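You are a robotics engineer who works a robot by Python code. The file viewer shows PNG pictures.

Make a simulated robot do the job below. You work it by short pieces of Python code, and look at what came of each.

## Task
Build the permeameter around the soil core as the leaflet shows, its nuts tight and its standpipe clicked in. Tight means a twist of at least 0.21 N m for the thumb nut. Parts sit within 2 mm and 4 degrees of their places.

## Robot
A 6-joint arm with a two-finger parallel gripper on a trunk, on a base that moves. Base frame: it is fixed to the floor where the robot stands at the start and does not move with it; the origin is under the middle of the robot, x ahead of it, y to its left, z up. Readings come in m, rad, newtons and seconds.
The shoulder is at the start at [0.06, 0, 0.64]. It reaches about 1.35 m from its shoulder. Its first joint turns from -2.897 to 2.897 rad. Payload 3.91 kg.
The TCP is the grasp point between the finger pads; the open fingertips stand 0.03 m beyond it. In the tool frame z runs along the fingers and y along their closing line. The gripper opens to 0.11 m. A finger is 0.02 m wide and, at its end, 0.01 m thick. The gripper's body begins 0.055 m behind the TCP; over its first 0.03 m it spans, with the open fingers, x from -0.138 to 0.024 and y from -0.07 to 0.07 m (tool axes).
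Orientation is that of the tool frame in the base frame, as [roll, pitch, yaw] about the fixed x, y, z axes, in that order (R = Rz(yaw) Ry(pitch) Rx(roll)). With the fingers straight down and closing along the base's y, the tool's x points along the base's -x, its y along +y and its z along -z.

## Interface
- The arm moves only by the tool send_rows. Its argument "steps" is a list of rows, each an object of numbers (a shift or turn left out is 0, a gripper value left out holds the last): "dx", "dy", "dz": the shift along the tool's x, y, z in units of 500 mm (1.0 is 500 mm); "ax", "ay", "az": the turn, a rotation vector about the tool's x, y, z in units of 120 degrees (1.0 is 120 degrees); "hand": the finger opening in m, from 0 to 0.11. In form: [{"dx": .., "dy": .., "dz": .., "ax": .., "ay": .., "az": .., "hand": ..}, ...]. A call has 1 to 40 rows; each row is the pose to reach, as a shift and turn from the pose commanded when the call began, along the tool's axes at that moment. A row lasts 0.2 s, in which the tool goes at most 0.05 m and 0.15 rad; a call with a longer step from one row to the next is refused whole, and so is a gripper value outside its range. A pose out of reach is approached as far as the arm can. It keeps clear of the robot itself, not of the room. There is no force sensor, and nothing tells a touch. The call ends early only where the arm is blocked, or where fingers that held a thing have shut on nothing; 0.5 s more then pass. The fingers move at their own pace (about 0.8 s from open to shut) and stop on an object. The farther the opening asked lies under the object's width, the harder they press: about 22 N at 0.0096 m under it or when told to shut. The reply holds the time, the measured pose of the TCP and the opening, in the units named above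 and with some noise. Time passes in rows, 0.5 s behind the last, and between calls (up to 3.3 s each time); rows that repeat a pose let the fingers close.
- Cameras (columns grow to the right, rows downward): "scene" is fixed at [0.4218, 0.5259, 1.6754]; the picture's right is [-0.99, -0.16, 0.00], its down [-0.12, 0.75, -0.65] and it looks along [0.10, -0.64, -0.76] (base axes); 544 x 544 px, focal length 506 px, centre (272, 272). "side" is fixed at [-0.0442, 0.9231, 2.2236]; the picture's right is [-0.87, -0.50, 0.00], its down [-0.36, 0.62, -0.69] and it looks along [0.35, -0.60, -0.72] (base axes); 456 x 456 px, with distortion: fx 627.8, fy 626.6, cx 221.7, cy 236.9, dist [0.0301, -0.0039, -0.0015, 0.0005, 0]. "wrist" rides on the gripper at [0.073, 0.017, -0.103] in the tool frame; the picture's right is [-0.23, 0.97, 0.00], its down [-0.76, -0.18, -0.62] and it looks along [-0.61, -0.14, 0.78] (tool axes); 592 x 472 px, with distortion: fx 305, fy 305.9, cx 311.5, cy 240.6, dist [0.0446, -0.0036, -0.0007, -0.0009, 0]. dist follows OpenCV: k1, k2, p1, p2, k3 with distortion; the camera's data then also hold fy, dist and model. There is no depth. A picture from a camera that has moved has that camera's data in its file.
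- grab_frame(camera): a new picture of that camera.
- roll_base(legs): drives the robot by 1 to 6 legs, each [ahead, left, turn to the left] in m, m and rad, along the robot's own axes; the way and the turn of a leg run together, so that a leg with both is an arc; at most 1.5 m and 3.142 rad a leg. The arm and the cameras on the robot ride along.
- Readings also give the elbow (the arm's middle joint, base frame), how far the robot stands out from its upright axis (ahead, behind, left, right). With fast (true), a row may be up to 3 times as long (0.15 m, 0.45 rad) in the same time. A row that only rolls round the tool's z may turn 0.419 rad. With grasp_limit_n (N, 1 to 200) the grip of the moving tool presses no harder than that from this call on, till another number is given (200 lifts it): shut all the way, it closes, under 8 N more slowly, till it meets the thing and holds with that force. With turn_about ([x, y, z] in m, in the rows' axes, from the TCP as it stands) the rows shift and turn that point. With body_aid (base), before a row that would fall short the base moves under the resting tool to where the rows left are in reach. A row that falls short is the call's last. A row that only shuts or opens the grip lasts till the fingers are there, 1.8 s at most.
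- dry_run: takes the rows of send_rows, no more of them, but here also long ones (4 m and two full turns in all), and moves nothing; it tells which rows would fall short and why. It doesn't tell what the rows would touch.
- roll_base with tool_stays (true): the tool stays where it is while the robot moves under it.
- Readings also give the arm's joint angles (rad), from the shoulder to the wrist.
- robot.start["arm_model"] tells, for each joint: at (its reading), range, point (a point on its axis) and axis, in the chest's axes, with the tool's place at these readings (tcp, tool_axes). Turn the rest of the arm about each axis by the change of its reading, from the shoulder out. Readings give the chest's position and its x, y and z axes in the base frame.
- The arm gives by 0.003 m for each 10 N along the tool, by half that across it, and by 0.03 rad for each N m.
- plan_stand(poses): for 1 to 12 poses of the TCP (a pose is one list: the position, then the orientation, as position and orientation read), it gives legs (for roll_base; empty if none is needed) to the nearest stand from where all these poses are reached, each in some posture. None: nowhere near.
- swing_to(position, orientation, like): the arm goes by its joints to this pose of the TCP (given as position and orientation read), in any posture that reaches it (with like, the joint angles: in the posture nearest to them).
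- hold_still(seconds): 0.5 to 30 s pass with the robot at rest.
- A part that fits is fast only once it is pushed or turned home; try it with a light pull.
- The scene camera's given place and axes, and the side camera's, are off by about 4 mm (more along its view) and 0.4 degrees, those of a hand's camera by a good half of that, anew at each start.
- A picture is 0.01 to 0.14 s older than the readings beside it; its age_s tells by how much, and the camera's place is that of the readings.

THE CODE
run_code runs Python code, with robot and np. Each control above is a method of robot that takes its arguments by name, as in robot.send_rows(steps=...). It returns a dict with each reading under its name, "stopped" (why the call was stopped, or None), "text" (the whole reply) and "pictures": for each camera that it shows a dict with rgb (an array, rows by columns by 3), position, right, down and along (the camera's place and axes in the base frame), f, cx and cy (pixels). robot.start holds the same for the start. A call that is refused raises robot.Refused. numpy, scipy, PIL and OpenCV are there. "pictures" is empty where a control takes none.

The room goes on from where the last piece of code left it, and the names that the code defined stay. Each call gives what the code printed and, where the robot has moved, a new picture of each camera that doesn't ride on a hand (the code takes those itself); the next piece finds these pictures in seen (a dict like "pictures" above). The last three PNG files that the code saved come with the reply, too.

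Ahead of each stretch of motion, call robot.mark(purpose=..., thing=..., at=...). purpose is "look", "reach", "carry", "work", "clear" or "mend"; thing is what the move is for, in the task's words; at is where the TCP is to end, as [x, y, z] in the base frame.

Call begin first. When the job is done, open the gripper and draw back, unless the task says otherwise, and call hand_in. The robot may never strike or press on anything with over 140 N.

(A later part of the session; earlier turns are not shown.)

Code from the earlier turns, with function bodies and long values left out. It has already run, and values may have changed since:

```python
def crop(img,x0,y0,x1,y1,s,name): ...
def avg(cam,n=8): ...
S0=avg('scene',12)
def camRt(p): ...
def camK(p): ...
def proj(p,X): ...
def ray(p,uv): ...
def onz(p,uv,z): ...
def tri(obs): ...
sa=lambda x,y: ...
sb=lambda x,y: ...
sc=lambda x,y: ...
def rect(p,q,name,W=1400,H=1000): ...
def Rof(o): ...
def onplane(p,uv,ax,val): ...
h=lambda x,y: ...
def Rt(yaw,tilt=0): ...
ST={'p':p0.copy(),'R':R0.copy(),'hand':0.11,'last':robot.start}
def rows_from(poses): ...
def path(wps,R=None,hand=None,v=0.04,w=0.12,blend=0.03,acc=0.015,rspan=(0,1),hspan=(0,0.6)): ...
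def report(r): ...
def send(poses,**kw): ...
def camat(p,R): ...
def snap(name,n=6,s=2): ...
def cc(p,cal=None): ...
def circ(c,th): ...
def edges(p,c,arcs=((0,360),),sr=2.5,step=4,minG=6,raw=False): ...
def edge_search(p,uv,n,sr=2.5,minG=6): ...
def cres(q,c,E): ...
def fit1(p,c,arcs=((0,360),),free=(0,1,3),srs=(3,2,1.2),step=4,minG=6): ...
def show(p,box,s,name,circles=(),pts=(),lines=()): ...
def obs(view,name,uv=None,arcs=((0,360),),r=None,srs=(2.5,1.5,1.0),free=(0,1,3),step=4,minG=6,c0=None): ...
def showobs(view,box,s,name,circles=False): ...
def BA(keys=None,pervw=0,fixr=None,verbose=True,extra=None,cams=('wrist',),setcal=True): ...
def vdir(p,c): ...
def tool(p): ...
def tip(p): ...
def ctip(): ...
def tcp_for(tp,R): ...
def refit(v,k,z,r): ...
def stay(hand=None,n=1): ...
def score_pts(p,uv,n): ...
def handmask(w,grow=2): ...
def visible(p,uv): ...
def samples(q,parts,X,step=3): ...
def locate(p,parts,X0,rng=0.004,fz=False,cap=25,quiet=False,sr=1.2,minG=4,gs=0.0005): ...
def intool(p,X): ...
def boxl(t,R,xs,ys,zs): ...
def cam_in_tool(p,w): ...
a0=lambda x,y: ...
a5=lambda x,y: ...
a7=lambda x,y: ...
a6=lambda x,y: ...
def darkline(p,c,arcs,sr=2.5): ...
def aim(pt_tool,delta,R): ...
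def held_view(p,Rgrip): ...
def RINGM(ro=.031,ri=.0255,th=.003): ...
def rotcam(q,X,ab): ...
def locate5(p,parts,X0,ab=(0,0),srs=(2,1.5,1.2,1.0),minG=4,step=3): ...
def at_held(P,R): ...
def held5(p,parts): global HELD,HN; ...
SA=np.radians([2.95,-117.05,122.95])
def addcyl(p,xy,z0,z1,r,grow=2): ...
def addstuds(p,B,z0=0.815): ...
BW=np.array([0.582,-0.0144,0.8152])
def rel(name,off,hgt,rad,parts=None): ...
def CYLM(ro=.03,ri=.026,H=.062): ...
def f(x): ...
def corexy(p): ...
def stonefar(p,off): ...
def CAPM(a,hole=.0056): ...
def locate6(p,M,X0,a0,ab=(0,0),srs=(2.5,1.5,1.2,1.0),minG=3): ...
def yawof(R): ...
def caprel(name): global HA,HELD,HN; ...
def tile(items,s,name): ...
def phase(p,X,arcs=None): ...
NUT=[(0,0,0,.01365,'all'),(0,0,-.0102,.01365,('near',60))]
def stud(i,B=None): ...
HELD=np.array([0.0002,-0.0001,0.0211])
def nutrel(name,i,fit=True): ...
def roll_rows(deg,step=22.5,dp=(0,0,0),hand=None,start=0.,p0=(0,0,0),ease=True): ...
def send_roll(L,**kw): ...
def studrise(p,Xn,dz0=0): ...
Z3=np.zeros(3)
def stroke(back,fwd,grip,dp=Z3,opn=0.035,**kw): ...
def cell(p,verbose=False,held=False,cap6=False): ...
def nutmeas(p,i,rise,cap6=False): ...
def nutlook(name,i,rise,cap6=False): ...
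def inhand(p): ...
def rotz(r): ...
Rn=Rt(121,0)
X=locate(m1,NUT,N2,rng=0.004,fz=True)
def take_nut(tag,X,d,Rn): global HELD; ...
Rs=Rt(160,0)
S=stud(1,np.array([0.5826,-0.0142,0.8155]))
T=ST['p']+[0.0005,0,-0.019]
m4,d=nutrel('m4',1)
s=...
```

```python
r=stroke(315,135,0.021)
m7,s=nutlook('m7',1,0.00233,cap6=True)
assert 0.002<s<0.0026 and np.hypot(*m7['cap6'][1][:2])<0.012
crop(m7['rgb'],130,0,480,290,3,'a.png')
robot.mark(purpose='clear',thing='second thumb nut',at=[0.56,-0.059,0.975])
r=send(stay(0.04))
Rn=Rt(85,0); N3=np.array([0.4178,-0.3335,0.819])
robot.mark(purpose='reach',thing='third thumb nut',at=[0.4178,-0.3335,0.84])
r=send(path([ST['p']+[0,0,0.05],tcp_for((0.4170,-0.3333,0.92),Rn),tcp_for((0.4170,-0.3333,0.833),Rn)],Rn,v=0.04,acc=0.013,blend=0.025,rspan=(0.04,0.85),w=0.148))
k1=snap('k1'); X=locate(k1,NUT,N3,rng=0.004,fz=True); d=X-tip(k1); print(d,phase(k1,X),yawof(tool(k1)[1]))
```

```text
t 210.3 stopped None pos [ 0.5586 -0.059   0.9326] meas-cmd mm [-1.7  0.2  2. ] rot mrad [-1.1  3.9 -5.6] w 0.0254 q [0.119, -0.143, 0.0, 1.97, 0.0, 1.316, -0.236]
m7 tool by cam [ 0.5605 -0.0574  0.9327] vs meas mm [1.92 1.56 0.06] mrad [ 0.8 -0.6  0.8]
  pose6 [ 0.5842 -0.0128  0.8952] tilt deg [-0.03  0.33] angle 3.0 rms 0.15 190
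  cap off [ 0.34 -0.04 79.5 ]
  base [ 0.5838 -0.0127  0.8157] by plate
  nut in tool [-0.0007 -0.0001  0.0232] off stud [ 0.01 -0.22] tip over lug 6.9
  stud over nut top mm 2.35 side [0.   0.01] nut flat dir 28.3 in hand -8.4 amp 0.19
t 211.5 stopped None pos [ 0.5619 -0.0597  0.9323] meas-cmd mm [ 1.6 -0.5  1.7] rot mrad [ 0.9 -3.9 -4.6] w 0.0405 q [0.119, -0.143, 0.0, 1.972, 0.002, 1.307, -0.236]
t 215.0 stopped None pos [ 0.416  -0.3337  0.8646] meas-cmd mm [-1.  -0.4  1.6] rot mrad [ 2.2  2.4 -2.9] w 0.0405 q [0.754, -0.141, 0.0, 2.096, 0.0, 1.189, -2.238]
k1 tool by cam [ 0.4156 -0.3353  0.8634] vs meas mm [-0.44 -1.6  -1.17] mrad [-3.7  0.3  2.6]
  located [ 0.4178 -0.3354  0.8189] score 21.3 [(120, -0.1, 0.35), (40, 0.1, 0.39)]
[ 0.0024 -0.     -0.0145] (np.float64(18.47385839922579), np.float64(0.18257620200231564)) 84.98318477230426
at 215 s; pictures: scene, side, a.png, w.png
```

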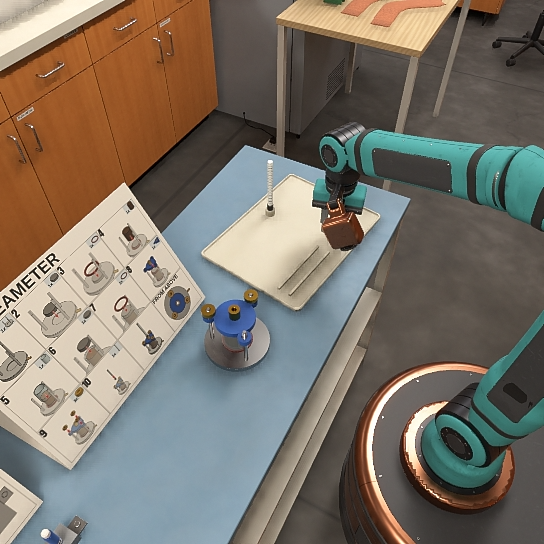

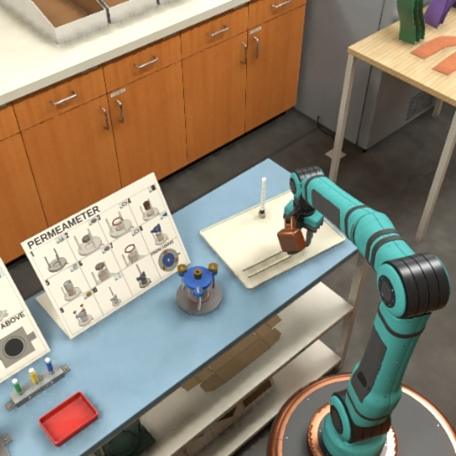

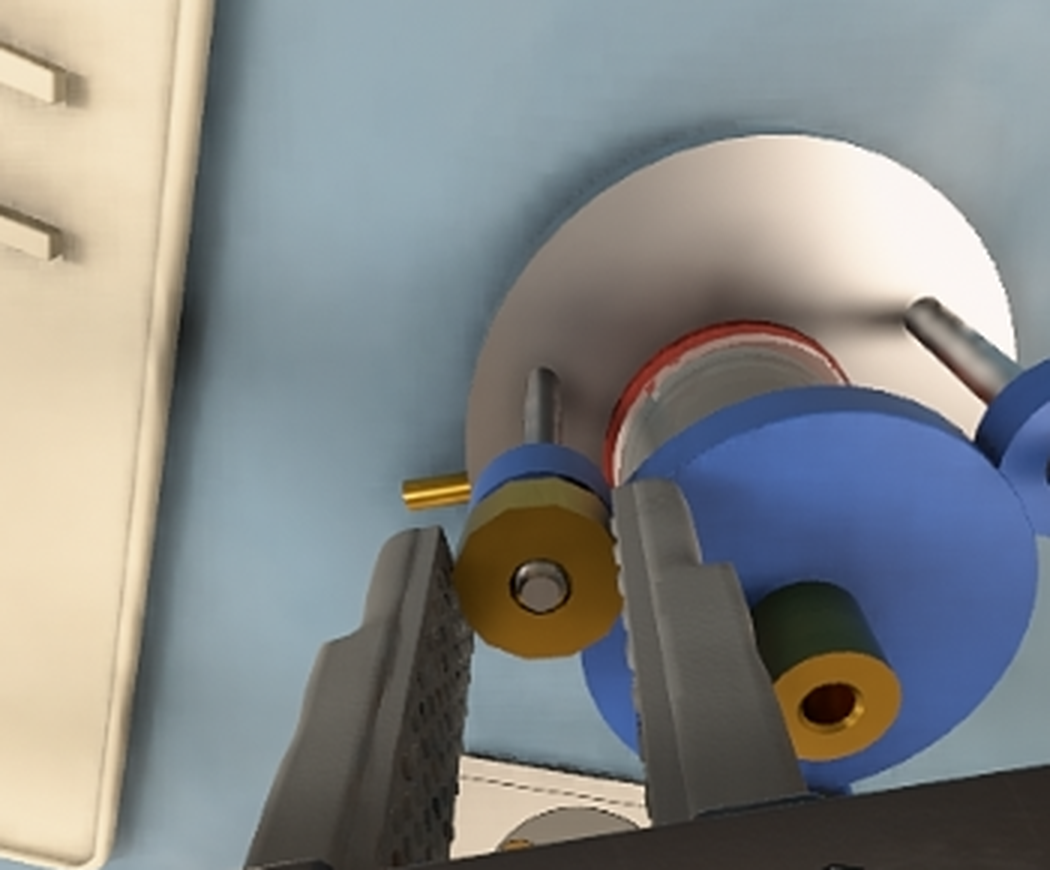

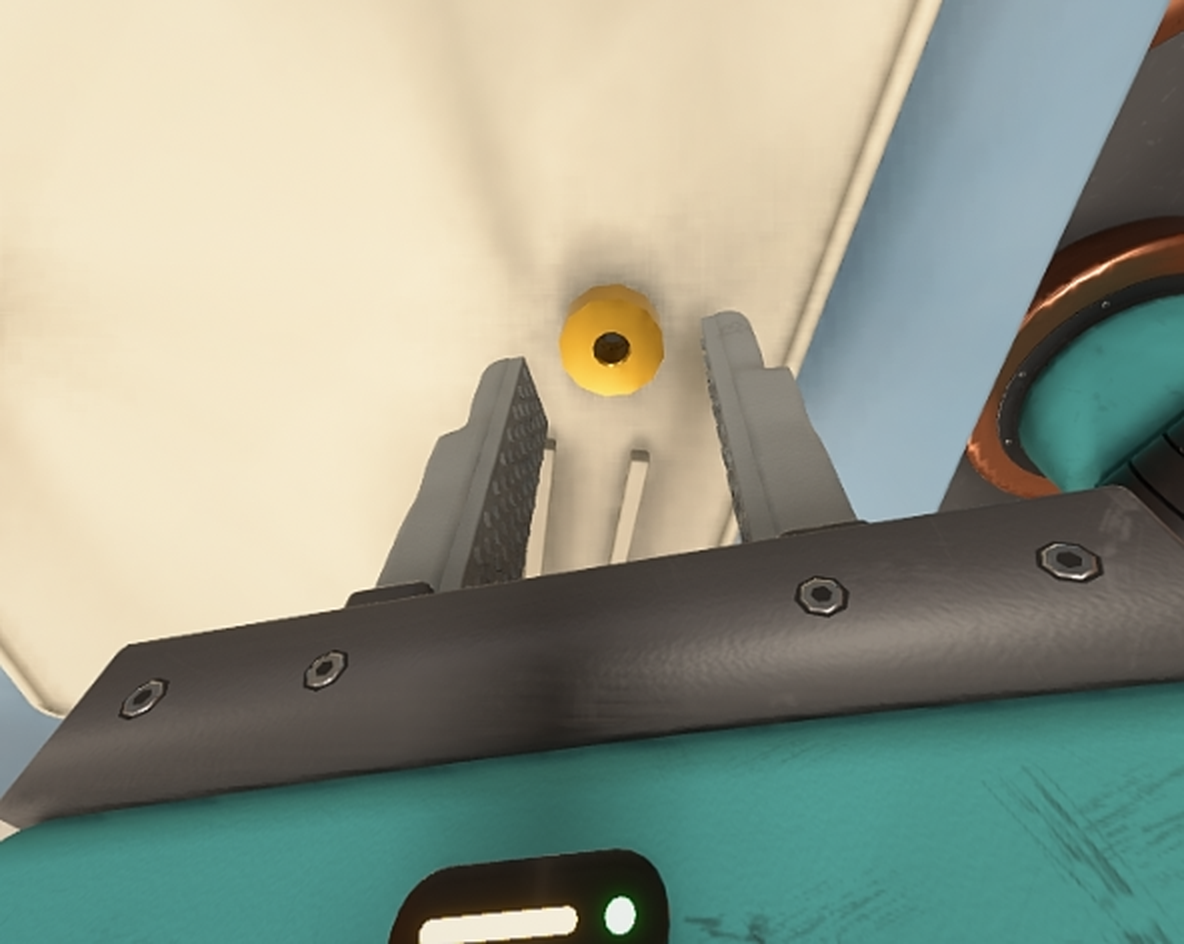

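```python
def scene_base():
    p=avg('scene',6); p['kind']='scene'; return locate(p,[(0,0,0,.066,((20,105),(135,215)))],BW,rng=0.003,quiet=True),p
SB0=locate(S0,[(0,0,0,.066,((20,105),(135,215)))],BW,rng=0.003,quiet=True); b,_=scene_base(); print('base shift by scene camera mm',(b-SB0)*1000)
BW=np.array([0.582,-0.0144,0.8154])+b-SB0
take_nut('k2',X,d,Rn)
Rs=Rt(170,0); S=stud(2)
robot.mark(purpose='carry',thing='third thumb nut',at=[float(S[0]),float(S[1]),0.935])
r=send(path([ST['p']+[0,0,0.06],at_held((0.45,-0.22,0.95),Rs),at_held((S[0]-.0003,S[1]-.0005,0.952),Rs),at_held((S[0]-.0003,S[1]-.0005,0.931),Rs)],Rs,v=0.04,acc=0.012,blend=0.03,rspan=(0.08,0.9),w=0.145))
k3,d=nutrel('k3',2)
```

```text
base shift by scene camera mm [ 0.4514 -0.002   0.    ]
t 216.1 stopped None pos [ 0.419  -0.3347  0.8406] meas-cmd mm [ 0.3 -1.4  1.3] rot mrad [ 2.2  2.4 -2.9] w 0.0405 q [0.749, -0.122, 0.0, 2.124, 0.0, 1.141, -2.232]
k2a tool by cam [ 0.4191 -0.3351  0.8402] vs meas mm [ 0.07 -0.41 -0.41] mrad [-1.   1.5  3.5]
  located [ 0.4176 -0.3348  0.8201] score 21.0 [(120, -0.1, 0.37), (40, 0.3, 0.3)]
[-0.0013  0.0003  0.0099] [-0.0002  0.0014  0.0201]
t 216.9 stopped None pos [ 0.4199 -0.3339  0.8418] meas-cmd mm [ 2.1 -0.7  2. ] rot mrad [-0.4 -4.6 -2.9] w 0.0255 q [0.75, -0.127, 0.0, 2.128, 0.002, 1.134, -2.234]
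k2b tool by cam [ 0.4198 -0.3345  0.8409] vs meas mm [-0.14 -0.65 -0.93] mrad [-3.  -0.   4.8]
  located [ 0.4198 -0.3346  0.8203] score 22.2 [(76, -0.11, 0.32), (36, 0.23, 0.43)]
[-0.      0.      0.0206]
t 220.5 stopped None pos [0.5552 0.0281 0.9524] meas-cmd mm [0.2 1.  0.8] rot mrad [ 1.6 -0.3  1.5] w 0.0255 q [-0.058, -0.164, 0.0, 1.953, 0.002, 1.347, -2.911]
k3 tool by cam [0.5551 0.0283 0.9513] vs meas mm [-0.15  0.23 -1.09] mrad [-1.1 -4.2 -0.4]
  base [ 0.5831 -0.014   0.8149] by cap
  nut in tool [-0.0003 -0.0001  0.0212] fitted nut top - plate [ -1.08   0.48 115.22]
  nut bottom - stud top mm [-0.73  0.3   4.85] gap to lug 21.85
at 221 s; pictures: scene, side, w.png
```

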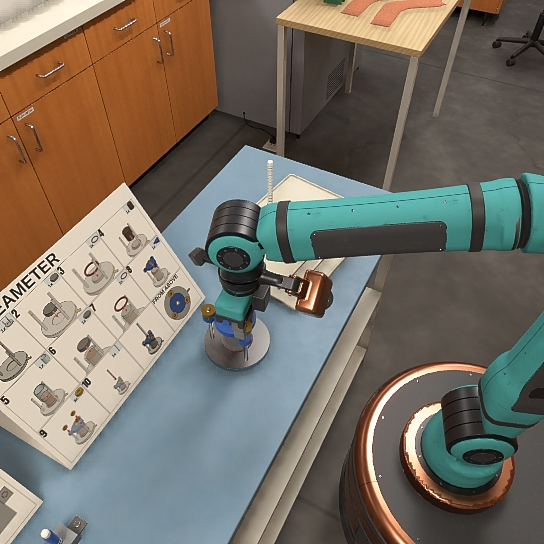

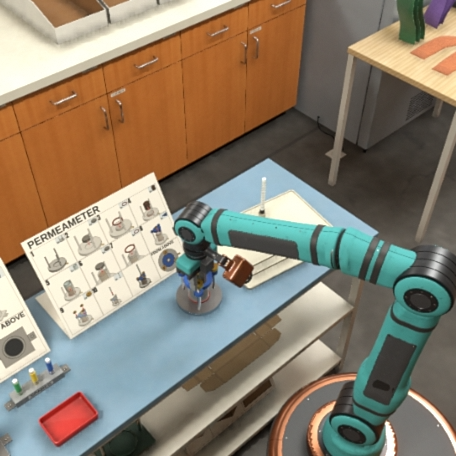

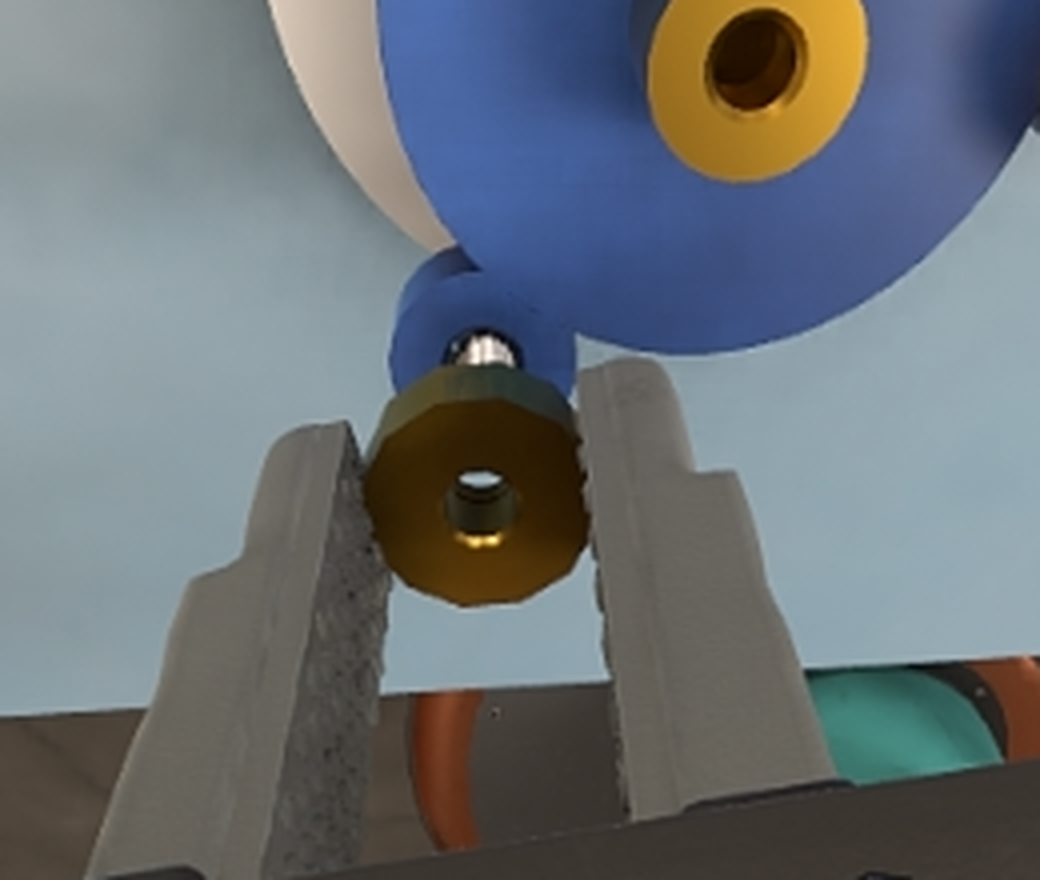

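```python
CAPOFF=np.array([0.0003,0.0,0.0798])
T=ST['p']+[0.0006,-0.0005,-0.0204]
r=send([(T+[0,0,z],Rs,None) for z in(0.019,0.0165,0.0135,0.009,0.005,0.002,0)])
k4,d=nutrel('k4',2); assert d[2]<-0.011
s=studrise(k4,k4['Xn'],-0.0025)
robot.mark(purpose='work',thing='third thumb nut',at=[float(v) for v in ST['p']])
r=send_roll(roll_rows(333,step=23.5))
s0=s; k5,s=nutlook('k5',2,s+0.00115,cap6=True); assert s-s0>0.0008
for k in range(3):
    r=stroke(315,315,0.021,dp=(0,0,-0.001) if k>0 else Z3)
    s0=s; k6,s=nutlook('k6%d'%k,2,s+0.0011,cap6=True)
    assert 0.0008<s-s0<0.0014 and not r['stopped']
```

```text
t 222.2 stopped None pos [0.5566 0.0271 0.9364] meas-cmd mm [1.  0.5 5.2] rot mrad [0.9 1.9 1.5] w 0.0257 q [-0.056, -0.155, 0.0, 1.976, 0.0, 1.318, -2.913]
k4 tool by cam [0.5563 0.0274 0.9348] vs meas mm [-0.32  0.28 -1.59] mrad [-0.5 -4.8  0.2]
  base [ 0.5833 -0.0146  0.8152] by cap
  nut in tool [-0.0006 -0.0001  0.0214] fitted nut top - plate [-0.35  0.19 98.19]
  nut bottom - stud top mm [  0.23  -0.04 -11.96] gap to lug 5.04
  stud over nut top mm -2.39 side [-0.   -0.01] nut flat dir 13.1 in hand -7.0 amp 0.19
t 225.9 stopped None pos [0.5577 0.0279 0.9339] meas-cmd mm [2.1 1.3 2.7] rot mrad [-0.4 -4.3  1.3] w 0.0255 q [-0.058, -0.157, 0.0, 1.981, 0.0, 1.312, 2.899]
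k5 tool by cam [0.5571 0.0262 0.9332] vs meas mm [-0.64 -1.65 -0.65] mrad [0.4 0.9 2.9]
  pose6 [ 0.5847 -0.0155  0.8958] tilt deg [0.53 0.04] angle 2.71 rms 0.28 192
  base [ 0.5842 -0.0159  0.8157] by cap
  nut in tool [-0.0004 -0.0001  0.0203] off stud [-0.32  0.18] tip over lug 7.5
  stud over nut top mm -1.48 side [ 0.   -0.04] nut flat dir 10.5 in hand -6.7 amp 0.19
t 233.6 stopped None pos [0.5565 0.0289 0.9314] meas-cmd mm [0.9 2.3 0.2] rot mrad [ 0.  -2.1 -3.7] w 0.0256 q [-0.058, -0.157, 0.0, 1.984, 0.0, 1.309, 2.904]
k60 tool by cam [0.5565 0.0276 0.9313] vs meas mm [ 0.01 -1.29 -0.08] mrad [ 0.6 -3.   2.7]
  pose6 [ 0.5843 -0.0143  0.8959] tilt deg [ 0.45 -0.13] angle 2.08 rms 0.26 195
  base [ 0.5838 -0.0146  0.8158] by cap
  nut in tool [ 0.0004 -0.      0.0191] off stud [0.33 0.38] tip over lug 5.5
  stud over nut top mm -0.36 side [-0.    0.07] nut flat dir 25.2 in hand 8.3 amp 0.2
t 241.3 stopped None pos [0.5555 0.0282 0.9298] meas-cmd mm [-0.1  1.6 -0.4] rot mrad [-1.8  0.5 -6.7] w 0.0255 q [-0.058, -0.155, 0.0, 1.986, -0.002, 1.309, 2.908]
k61 tool by cam [0.5558 0.0273 0.9299] vs meas mm [ 0.3  -0.94  0.09] mrad [-0.4 -0.8  2.5]
  pose6 [ 0.5835 -0.0146  0.8959] tilt deg [0.41 0.03] angle 2.85 rms 0.29 184
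  base [ 0.583  -0.0149  0.8158] by cap
  nut in tool [ 0.     -0.0001  0.0188] off stud [-0.07  0.25] tip over lug 4.1
  stud over nut top mm 0.71 side [ 0.   -0.03] nut flat dir 9.5 in hand -7.2 amp 0.17
t 249.0 stopped None pos [0.5556 0.0285 0.9294] meas-cmd mm [0.  1.9 0.2] rot mrad [ 2.1 -1.5 -4.7] w 0.0255 q [-0.056, -0.155, 0.0, 1.988, 0.002, 1.307, 2.904]
k62 tool by cam [0.556  0.0276 0.9295] vs meas mm [ 0.37 -0.93  0.06] mrad [-1.9 -0.4  2.3]
  pose6 [ 0.5837 -0.0143  0.8959] tilt deg [0.4  0.03] angle 2.85 rms 0.27 183
  base [ 0.5833 -0.0145  0.8159] by cap
  nut in tool [ 0.0003 -0.0001  0.0194] off stud [0.15 0.28] tip over lug 3.6
  stud over nut top mm 1.89 side [ 0.   -0.03] nut flat dir 24.6 in hand 7.8 amp 0.2
at 249 s; pictures: scene, side, w.png
```

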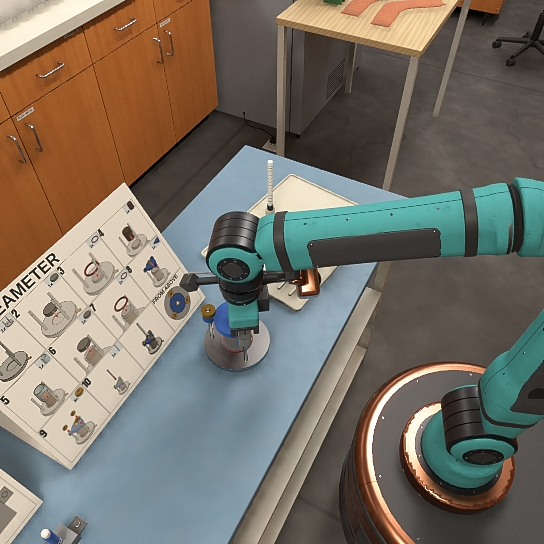

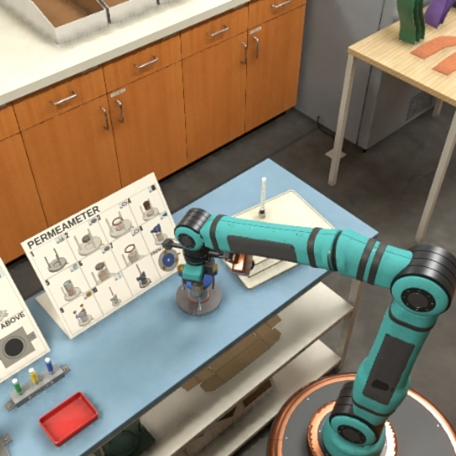

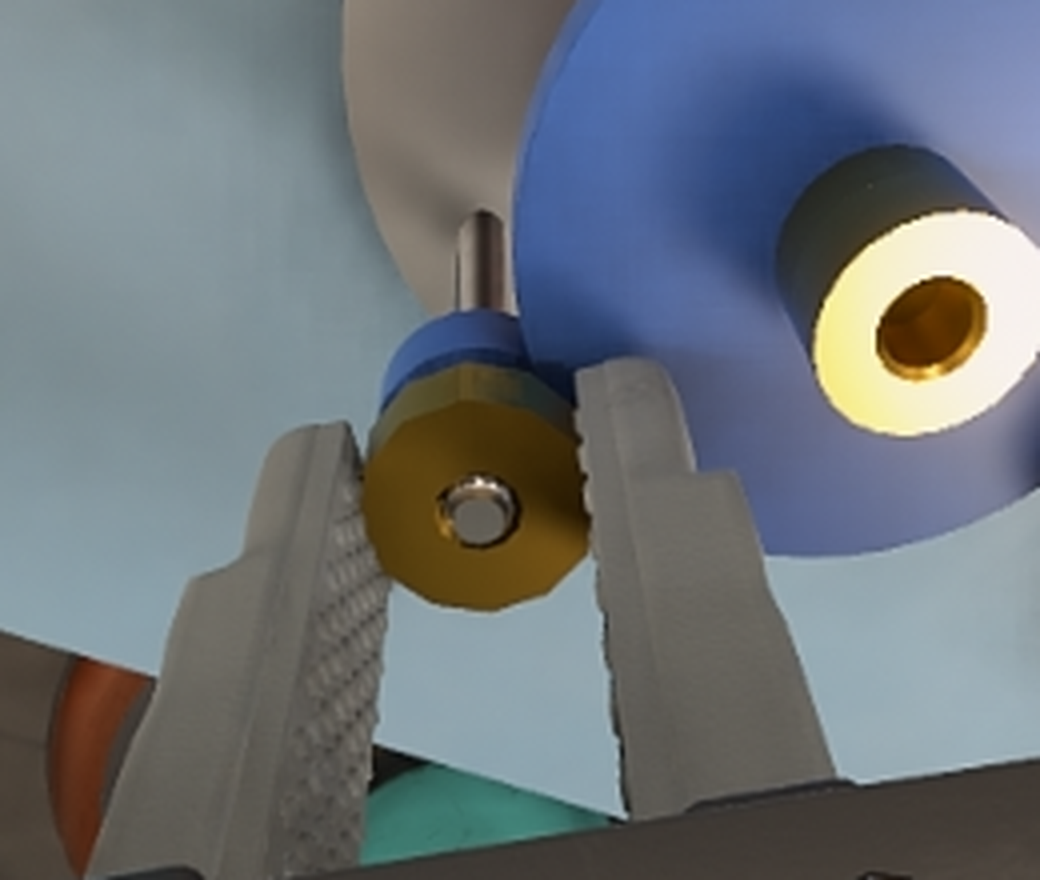

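```python
def baseang(p,i):
    v=(p['Xn']-p['B'])[:2]; return (np.degrees(np.arctan2(v[1],v[0])-SA[i])+180)%360-180
def status(p,i,r): print('  == in hand %.1f width %.4f rotz %.1f base turned %.2f yaw %.1f'%(inhand(p),r['width'],rotz(r),baseang(p,i),yawof(ST['R'])))
r=stroke(315,135,0.021)
k7,s=nutlook('k7',2,0.00233,cap6=True); status(k7,2,r); ph0=-7.4
k=0
while k<4 and r['width']<0.0259 and abs(inhand(k7)-ph0)<2 and abs(baseang(k7,2))<1.2:
    k+=1; r=send_roll(roll_rows(20,ease=False)); k7,s=nutlook('k7%d'%k,2,s+.00007,cap6=True); status(k7,2,r)
```

```text
t 255.1 stopped None pos [0.5556 0.0278 0.9296] meas-cmd mm [0.  1.2 0.4] rot mrad [-2.3  9.7 -5.1] w 0.0257 q [-0.056, -0.152, 0.0, 1.984, 0.0, 1.318, -0.236]
k7 tool by cam [0.5547 0.0276 0.9289] vs meas mm [-0.92 -0.15 -0.7 ] mrad [1.5 2.3 2.5]
  pose6 [ 0.5825 -0.0144  0.8953] tilt deg [0.14 0.4 ] angle 2.85 rms 0.3 114
  cap off [ 0.39 -0.12 79.98]
  base [ 0.5822 -0.0142  0.8153] by plate
  nut in tool [-0.001  -0.      0.0199] off stud [0.42 0.16] tip over lug 3.6
  stud over nut top mm 2.34 side [ 0.   -0.04] nut flat dir 8.7 in hand -8.1 amp 0.19
  == in hand -8.1 width 0.0257 rotz -5.1 base turned -0.51 yaw 17.0
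t 255.7 stopped None pos [0.5556 0.0282 0.9296] meas-cmd mm [0.  1.6 0.4] rot mrad [ 3.1  8.8 -2.2] w 0.0256 q [-0.056, -0.154, 0.0, 1.986, 0.003, 1.314, 0.108]
k71 tool by cam [0.5549 0.0297 0.9284] vs meas mm [-0.71  1.5  -1.17] mrad [-0.1  1.   2.2]
  pose6 [ 0.5826 -0.0124  0.8948] tilt deg [0.2 0.7] angle 2.85 rms 0.31 52
  cap off [ 0.25 -0.05 80.09]
  base [ 0.5824 -0.0124  0.8147] by plate
  nut in tool [-0.001  -0.0001  0.0201] off stud [0.49 0.06] tip over lug 3.7
  stud over nut top mm 2.44 side [-0.03 -0.1 ] nut flat dir 18.9 in hand -8.1 amp 0.18
  == in hand -8.0 width 0.0256 rotz -2.2 base turned -0.51 yaw -3.0
t 256.4 stopped None pos [0.5554 0.0304 0.9299] meas-cmd mm [-0.2  3.8  0.7] rot mrad [1.3 1.6 1.8] w 0.0253 q [-0.056, -0.155, 0.0, 1.988, 0.003, 1.309, 0.456]
k72 tool by cam [0.5558 0.0284 0.9297] vs meas mm [ 0.42 -2.02 -0.19] mrad [2.1 2.3 2.8]
  pose6 [ 0.5834 -0.0138  0.8956] tilt deg [1.01 0.77] angle 2.85 rms 0.31 39
  cap off [ 0.29  0.02 79.24]
  base [ 0.5831 -0.0138  0.8163] by plate
  nut in tool [-0.0006 -0.0001  0.0199] off stud [ 0.36 -0.03] tip over lug 3.4
  stud over nut top mm 2.45 side [0. 0.] nut flat dir 29.5 in hand -7.8 amp 0.15
  == in hand -7.8 width 0.0253 rotz 1.8 base turned -0.33 yaw -23.0
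t 257.1 stopped None pos [0.5576 0.0279 0.93  ] meas-cmd mm [2.  1.3 0.8] rot mrad [0.9 1.9 2.9] w 0.0268 q [-0.054, -0.154, 0.0, 1.986, 0.002, 1.307, 0.801]
k73 tool by cam [0.5568 0.026  0.9283] vs meas mm [-0.82 -1.92 -1.74] mrad [ 1.9 -0.4 -0.5]
  pose6 [ 0.5821 -0.0133  0.8976] tilt deg [-1.02 -2.13] angle 2.85 rms 0.12 43
  cap off [-0.04  1.5  82.73]
  base [ 0.5822 -0.0148  0.8148] by plate
  nut in tool [ 0.0018 -0.0001  0.0199] off stud [0.41 0.  ] tip over lug 3.4
  stud over nut top mm 2.45 side [0.03 0.02] nut flat dir 21.4 in hand 4.2 amp 0.17
  == in hand 4.2 width 0.0268 rotz 2.9 base turned -0.40 yaw -43.0
at 257 s; pictures: scene, side, w.png
```

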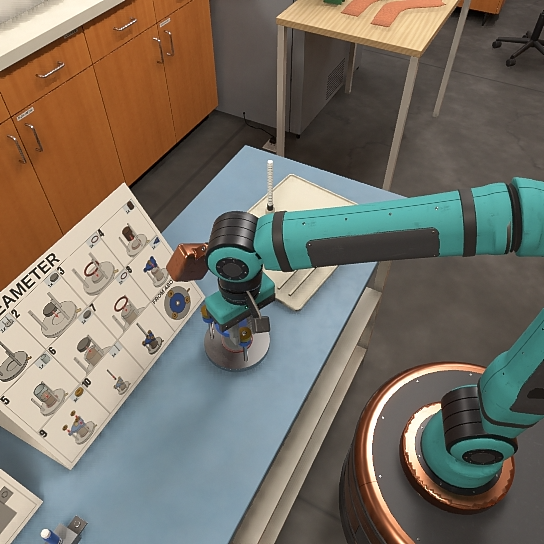

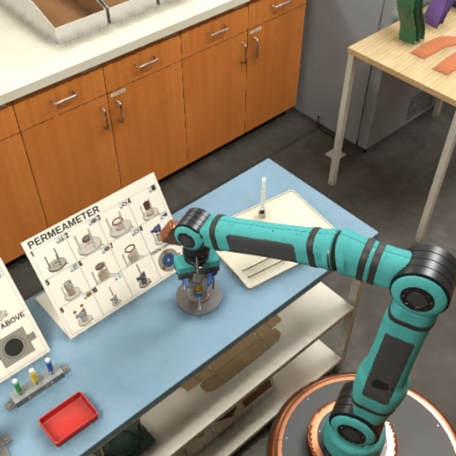

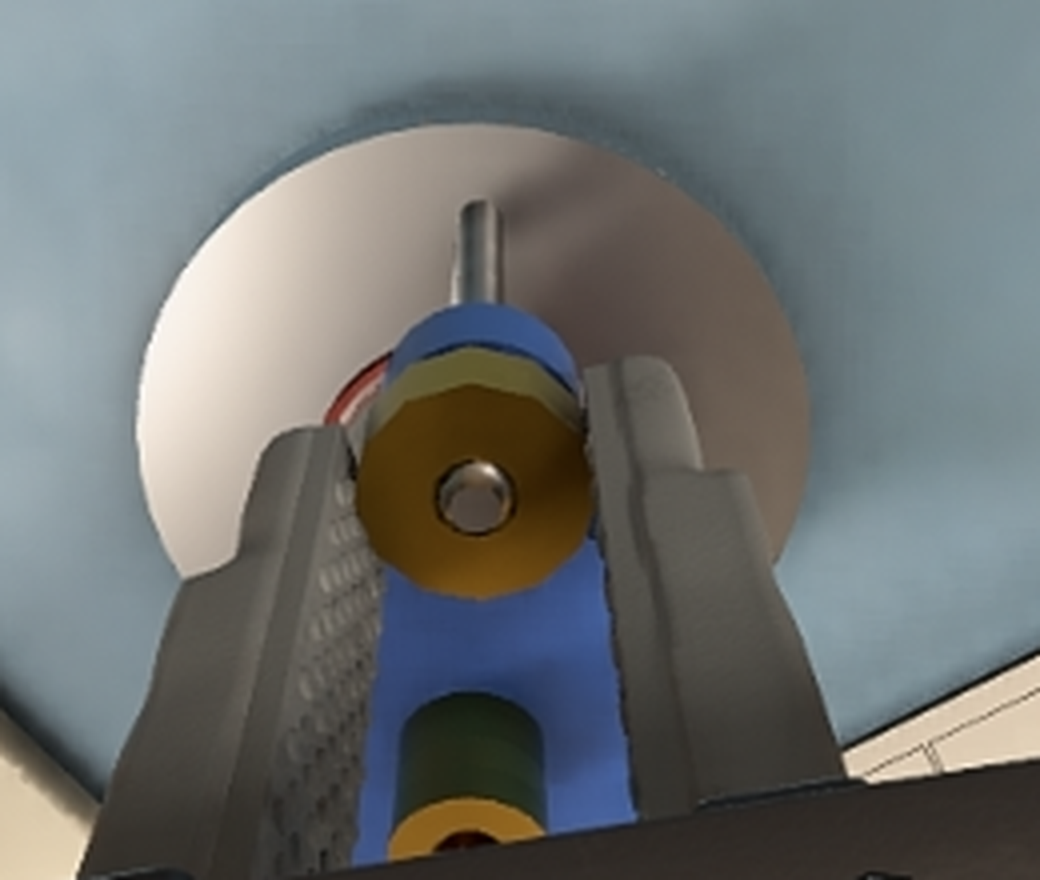

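```python
r=send_roll([(0,Z3,0.013),(15,Z3,None)])
k8,s=nutlook('k8',2,0.0025); status(k8,2,r)
if abs(baseang(k8,2))<1.5:
    r=send_roll([(18,Z3,None)]); k9,s=nutlook('k9',2,0.0025); status(k9,2,r)
```

```text
t 258.1 stopped None pos [0.5577 0.0268 0.9296] meas-cmd mm [2.1 0.2 0.4] rot mrad [-3.4 -0.2 -0.3] w 0.0272 q [-0.056, -0.154, 0.0, 1.984, -0.005, 1.307, 1.072]
k8 tool by cam [0.5572 0.0261 0.9293] vs meas mm [-0.52 -0.69 -0.25] mrad [-0.5  1.5 -0.1]
  base [ 0.5824 -0.0135  0.8162] by plate
  nut in tool [0.003  0.     0.0196] off stud [0.43 0.12] tip over lug 3.1
  stud over nut top mm 2.57 side [-0.07 -0.02] nut flat dir 14.7 in hand 12.7 amp 0.2
  == in hand 12.8 width 0.0272 rotz -0.3 base turned -0.49 yaw -58.0
t 258.8 stopped None pos [0.5564 0.0266 0.9294] meas-cmd mm [0.8 0.  0.2] rot mrad [-4.   3.7 -7.1] w 0.026 q [-0.056, -0.154, 0.0, 1.984, -0.005, 1.311, 1.389]
k9 tool by cam [0.5574 0.026  0.9293] vs meas mm [ 1.03 -0.6  -0.1 ] mrad [0.  0.1 3.4]
  base [ 0.5835 -0.0136  0.8162] by plate
  nut in tool [0.0026 0.     0.0196] off stud [0.42 0.1 ] tip over lug 3.1
  stud over nut top mm 2.34 side [-0.03  0.  ] nut flat dir 15.0 in hand 1.2 amp 0.18
  == in hand 1.3 width 0.0260 rotz -7.1 base turned -0.47 yaw -76.0
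at 259 s; pictures: scene, side, w.png
```

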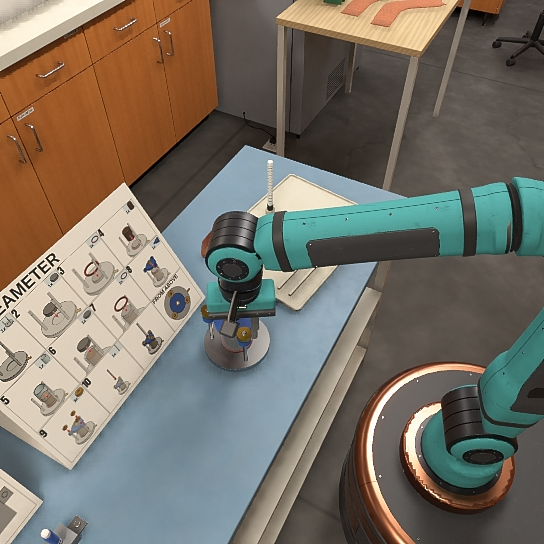

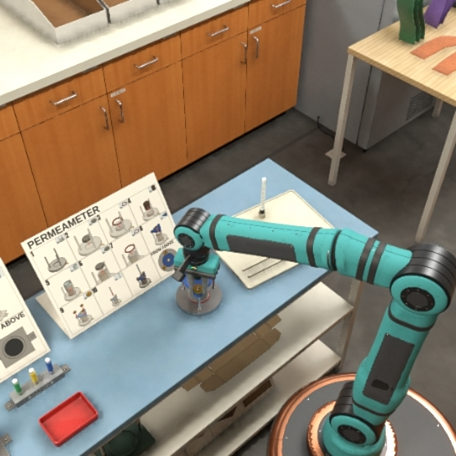

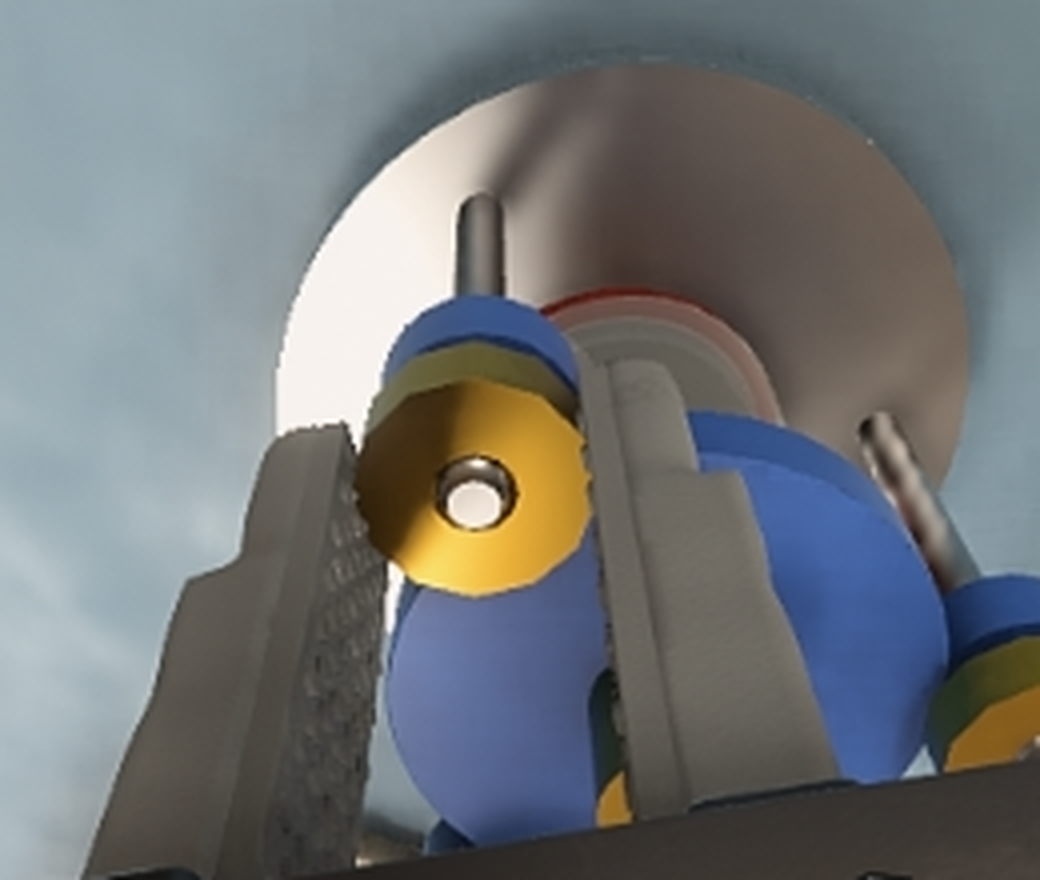

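```python
r=send_roll([(8,Z3,None),(15,Z3,None)]); ka,s=nutlook('ka',2,0.0025); status(ka,2,r)
```

```text
t 260.2 stopped None pos [0.5553 0.028  0.9299] meas-cmd mm [-0.3  1.4  0.7] rot mrad [-5.  -0.5  5.7] w 0.0253 q [-0.058, -0.157, 0.0, 1.988, -0.005, 1.306, 1.642]
ka tool by cam [0.5568 0.0271 0.9294] vs meas mm [ 1.55 -0.89 -0.55] mrad [ 2.4 -1.6  1.2]
  base [ 0.5839 -0.0132  0.8158] by plate
  nut in tool [0.0015 0.     0.02  ] off stud [ 0.25 -0.18] tip over lug 3.5
  stud over nut top mm 2.33 side [-0.09  0.02] nut flat dir 8.1 in hand 8.7 amp 0.16
  == in hand 8.5 width 0.0253 rotz 5.7 base turned -0.13 yaw -91.0
at 260 s; pictures: scene, side, w.png
```

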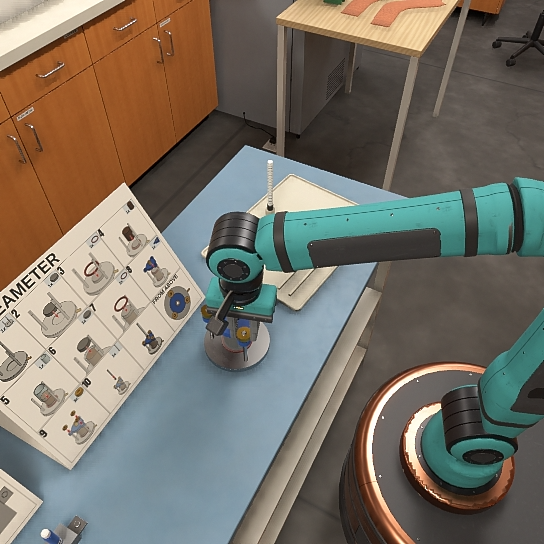

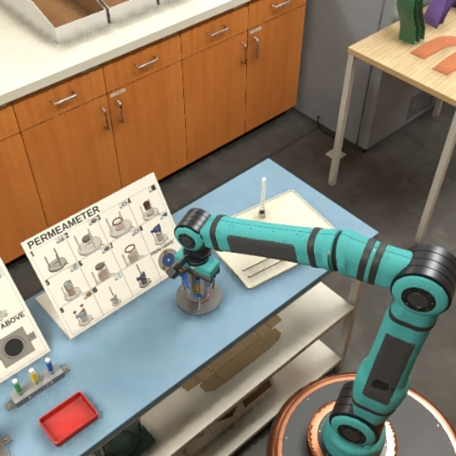

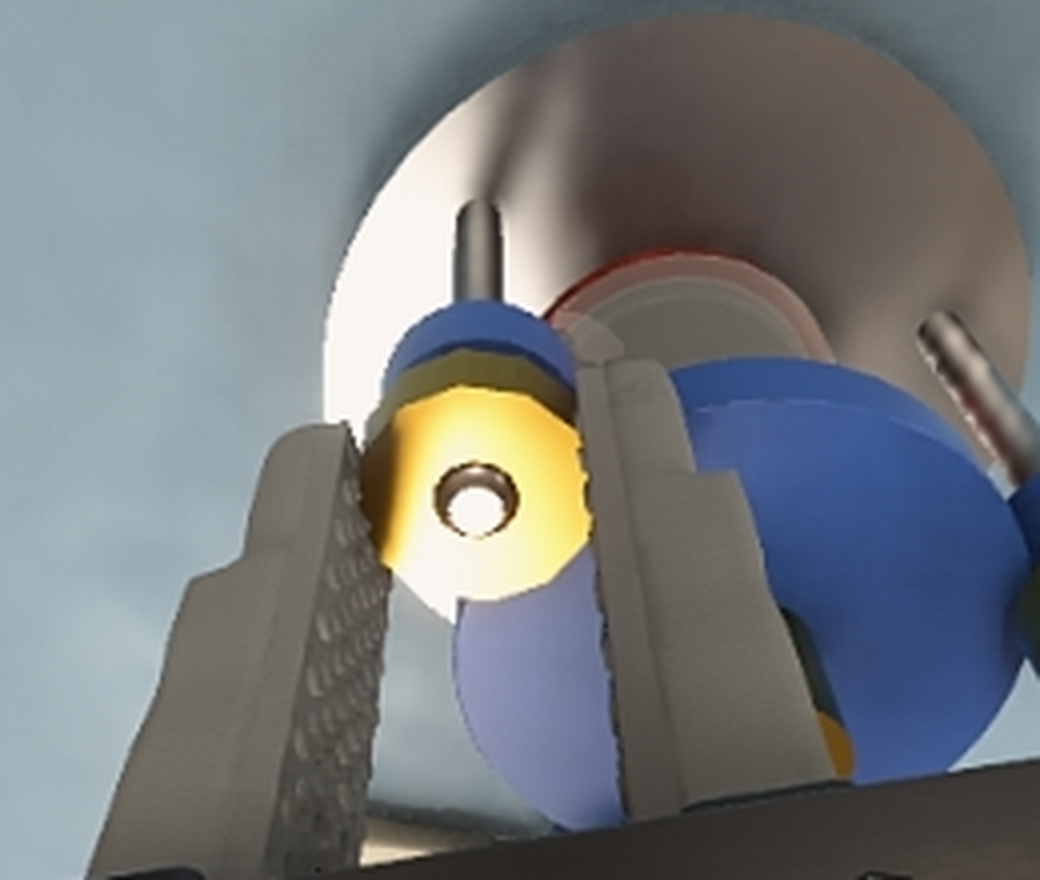

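```python
r=send_roll([(10,Z3,None),(20,Z3,None)])
p,s=nutlook('n3t5',2,0.0025)
status(p,2,r)
```

```text
t 261.1 stopped None pos [0.5542 0.026  0.9314] meas-cmd mm [-1.4 -0.6  2.2] rot mrad [-5.   3.6  1.7] w 0.0269 q [-0.056, -0.155, 0.0, 1.986, -0.005, 1.312, 1.991]
n3t5 tool by cam [0.5563 0.0254 0.93  ] vs meas mm [ 2.14 -0.57 -1.39] mrad [-0.1 -1.5  1.1]
  base [ 0.5842 -0.0142  0.8161] by plate
  nut in tool [ 0.0029 -0.0001  0.0204] off stud [0.22 0.33] tip over lug 3.9
  stud over nut top mm 2.21 side [ 0.02 -0.01] nut flat dir 6.6 in hand -2.5 amp 0.18
  == in hand -2.6 width 0.0269 rotz 1.7 base turned -0.42 yaw -111.0
at 261 s; pictures: scene, side, w.png
```

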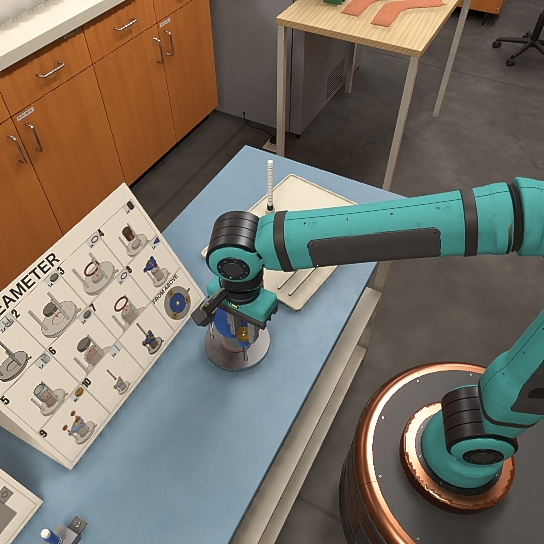

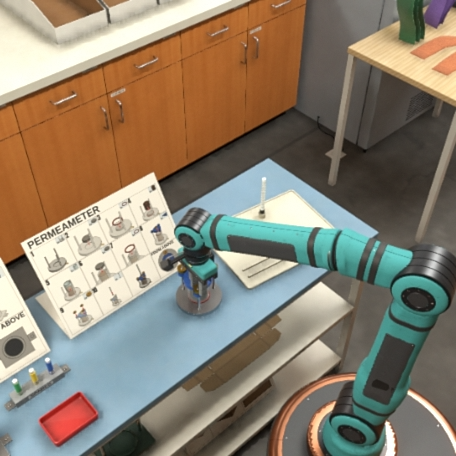

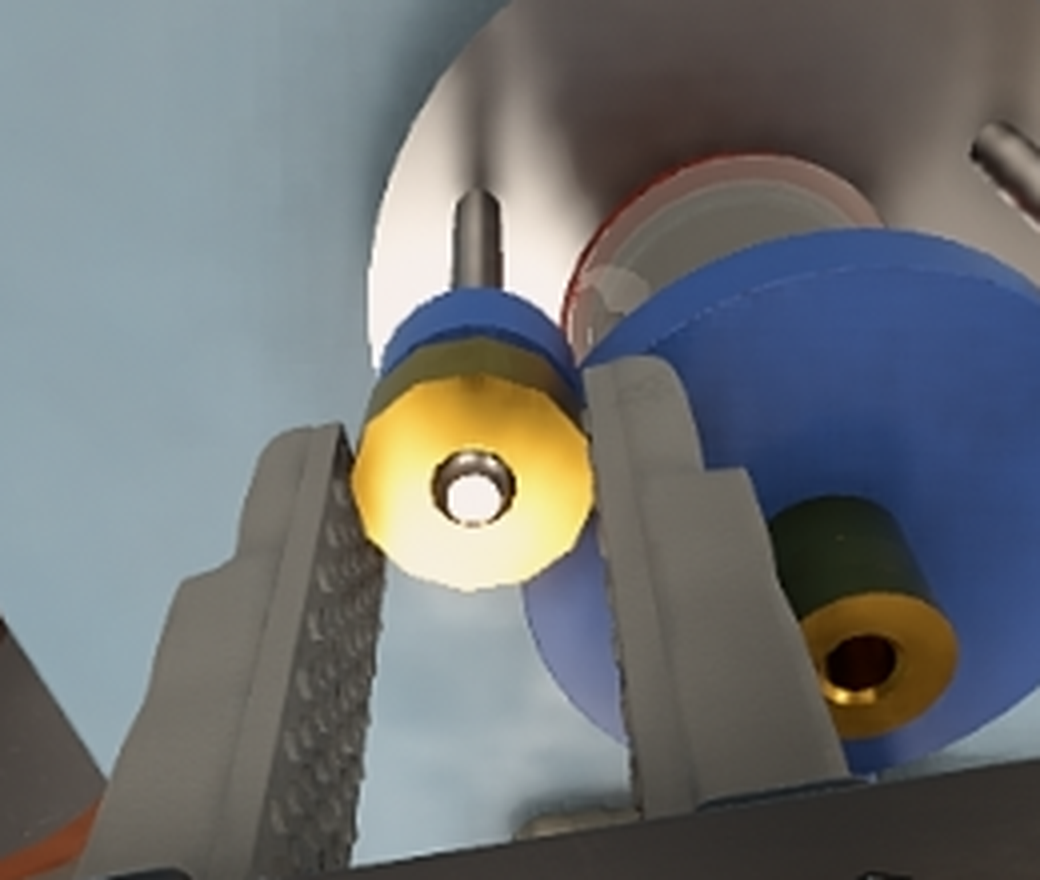

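```python
T0=np.array([0.6321,-0.0111,0.9305])
R0=Rt(-33,0)
p0=ST['p'].copy()
P=path([p0+[0,0,0.034],T0+[0,0,0.033],T0],R0,None,v=0.12,blend=0.012,rspan=(0.2,0.8))
for q in P: print(np.round(q[0],4),round(yawof(q[1]),1),q[2])
```

```text
[0.5556 0.0266 0.9298] -111.0 None
[0.5556 0.0266 0.9314] -111.0 None
[0.5556 0.0266 0.9339] -111.0 None
[0.5556 0.0266 0.9373] -111.0 None
[0.5556 0.0266 0.9416] -111.0 None
[0.5556 0.0266 0.9469] -111.0 None
[0.5556 0.0265 0.9531] -111.0 None
[0.5578 0.0255 0.9596] -108.9 None
[0.5636 0.0226 0.9629] -102.2 None
[0.5702 0.0194 0.9632] -95.5 None
[0.5768 0.0161 0.9632] -88.8 None
[0.5834 0.0129 0.9633] -82.1 None
[0.5901 0.0096 0.9633] -75.4 None
[0.5967 0.0063 0.9633] -68.6 None
[0.6033 0.0031 0.9634] -61.9 None
[ 0.6099 -0.0002  0.9634] -55.2 None
[ 0.6165 -0.0034  0.9634] -48.5 None
[ 0.6232 -0.0067  0.9634] -41.8 None
[ 0.6292 -0.0097  0.9607] -35.1 None
[ 0.6319 -0.011   0.9544] -33.0 None
[ 0.6321 -0.0111  0.9482] -33.0 None
[ 0.6321 -0.0111  0.943 ] -33.0 None
[ 0.6321 -0.0111  0.9386] -33.0 None
[ 0.6321 -0.0111  0.9352] -33.0 None
[ 0.6321 -0.0111  0.9327] -33.0 None
[ 0.6321 -0.0111  0.9311] -33.0 None
[ 0.6321 -0.0111  0.9305] -33.0 None
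at 261 s; pictures: none, as the robot has not moved
```

```python
robot.mark(purpose='reach',thing='first thumb nut',at=[float(x) for x in T0])
P=stay(0.040)+path([p0+[0,0,0.034],T0+[0,0,0.033],T0],R0,None,v=0.02,w=0.145,acc=0.008,blend=0.012,rspan=(0.05,0.92))
print(len(P))
r=send(P)
p,s=nutlook('n1t0',0,0.0024,True)
status(p,0,r)
```

```text
14
t 265.0 stopped None pos [ 0.6337 -0.0115  0.9321] meas-cmd mm [ 1.6 -0.4  1.6] rot mrad [-0.  -1.2 -3.6] w 0.0399 q [0.019, -0.03, 0.0, 1.857, 0.002, 1.311, 0.559]
n1t0 tool by cam [ 0.6337 -0.0112  0.9319] vs meas mm [-0.03  0.33 -0.23] mrad [2.6 1.1 2.3]
  pose6 [ 0.5841 -0.0128  0.895 ] tilt deg [ 0.22 -0.14] angle 2.85 rms 0.23 185
  base [ 0.5838 -0.0129  0.8151] by cap
  nut in tool [0.0001 0.0005 0.0232] off stud [ 0.17 -0.29] tip over lug 6.8
  stud over nut top mm 2.36 side [0.04 0.03] nut flat dir 3.0 in hand 6.0 amp 0.2
  == in hand 6.1 width 0.0399 rotz -3.6 base turned -0.34 yaw -33.0
at 265 s; pictures: scene, side, w.png
```

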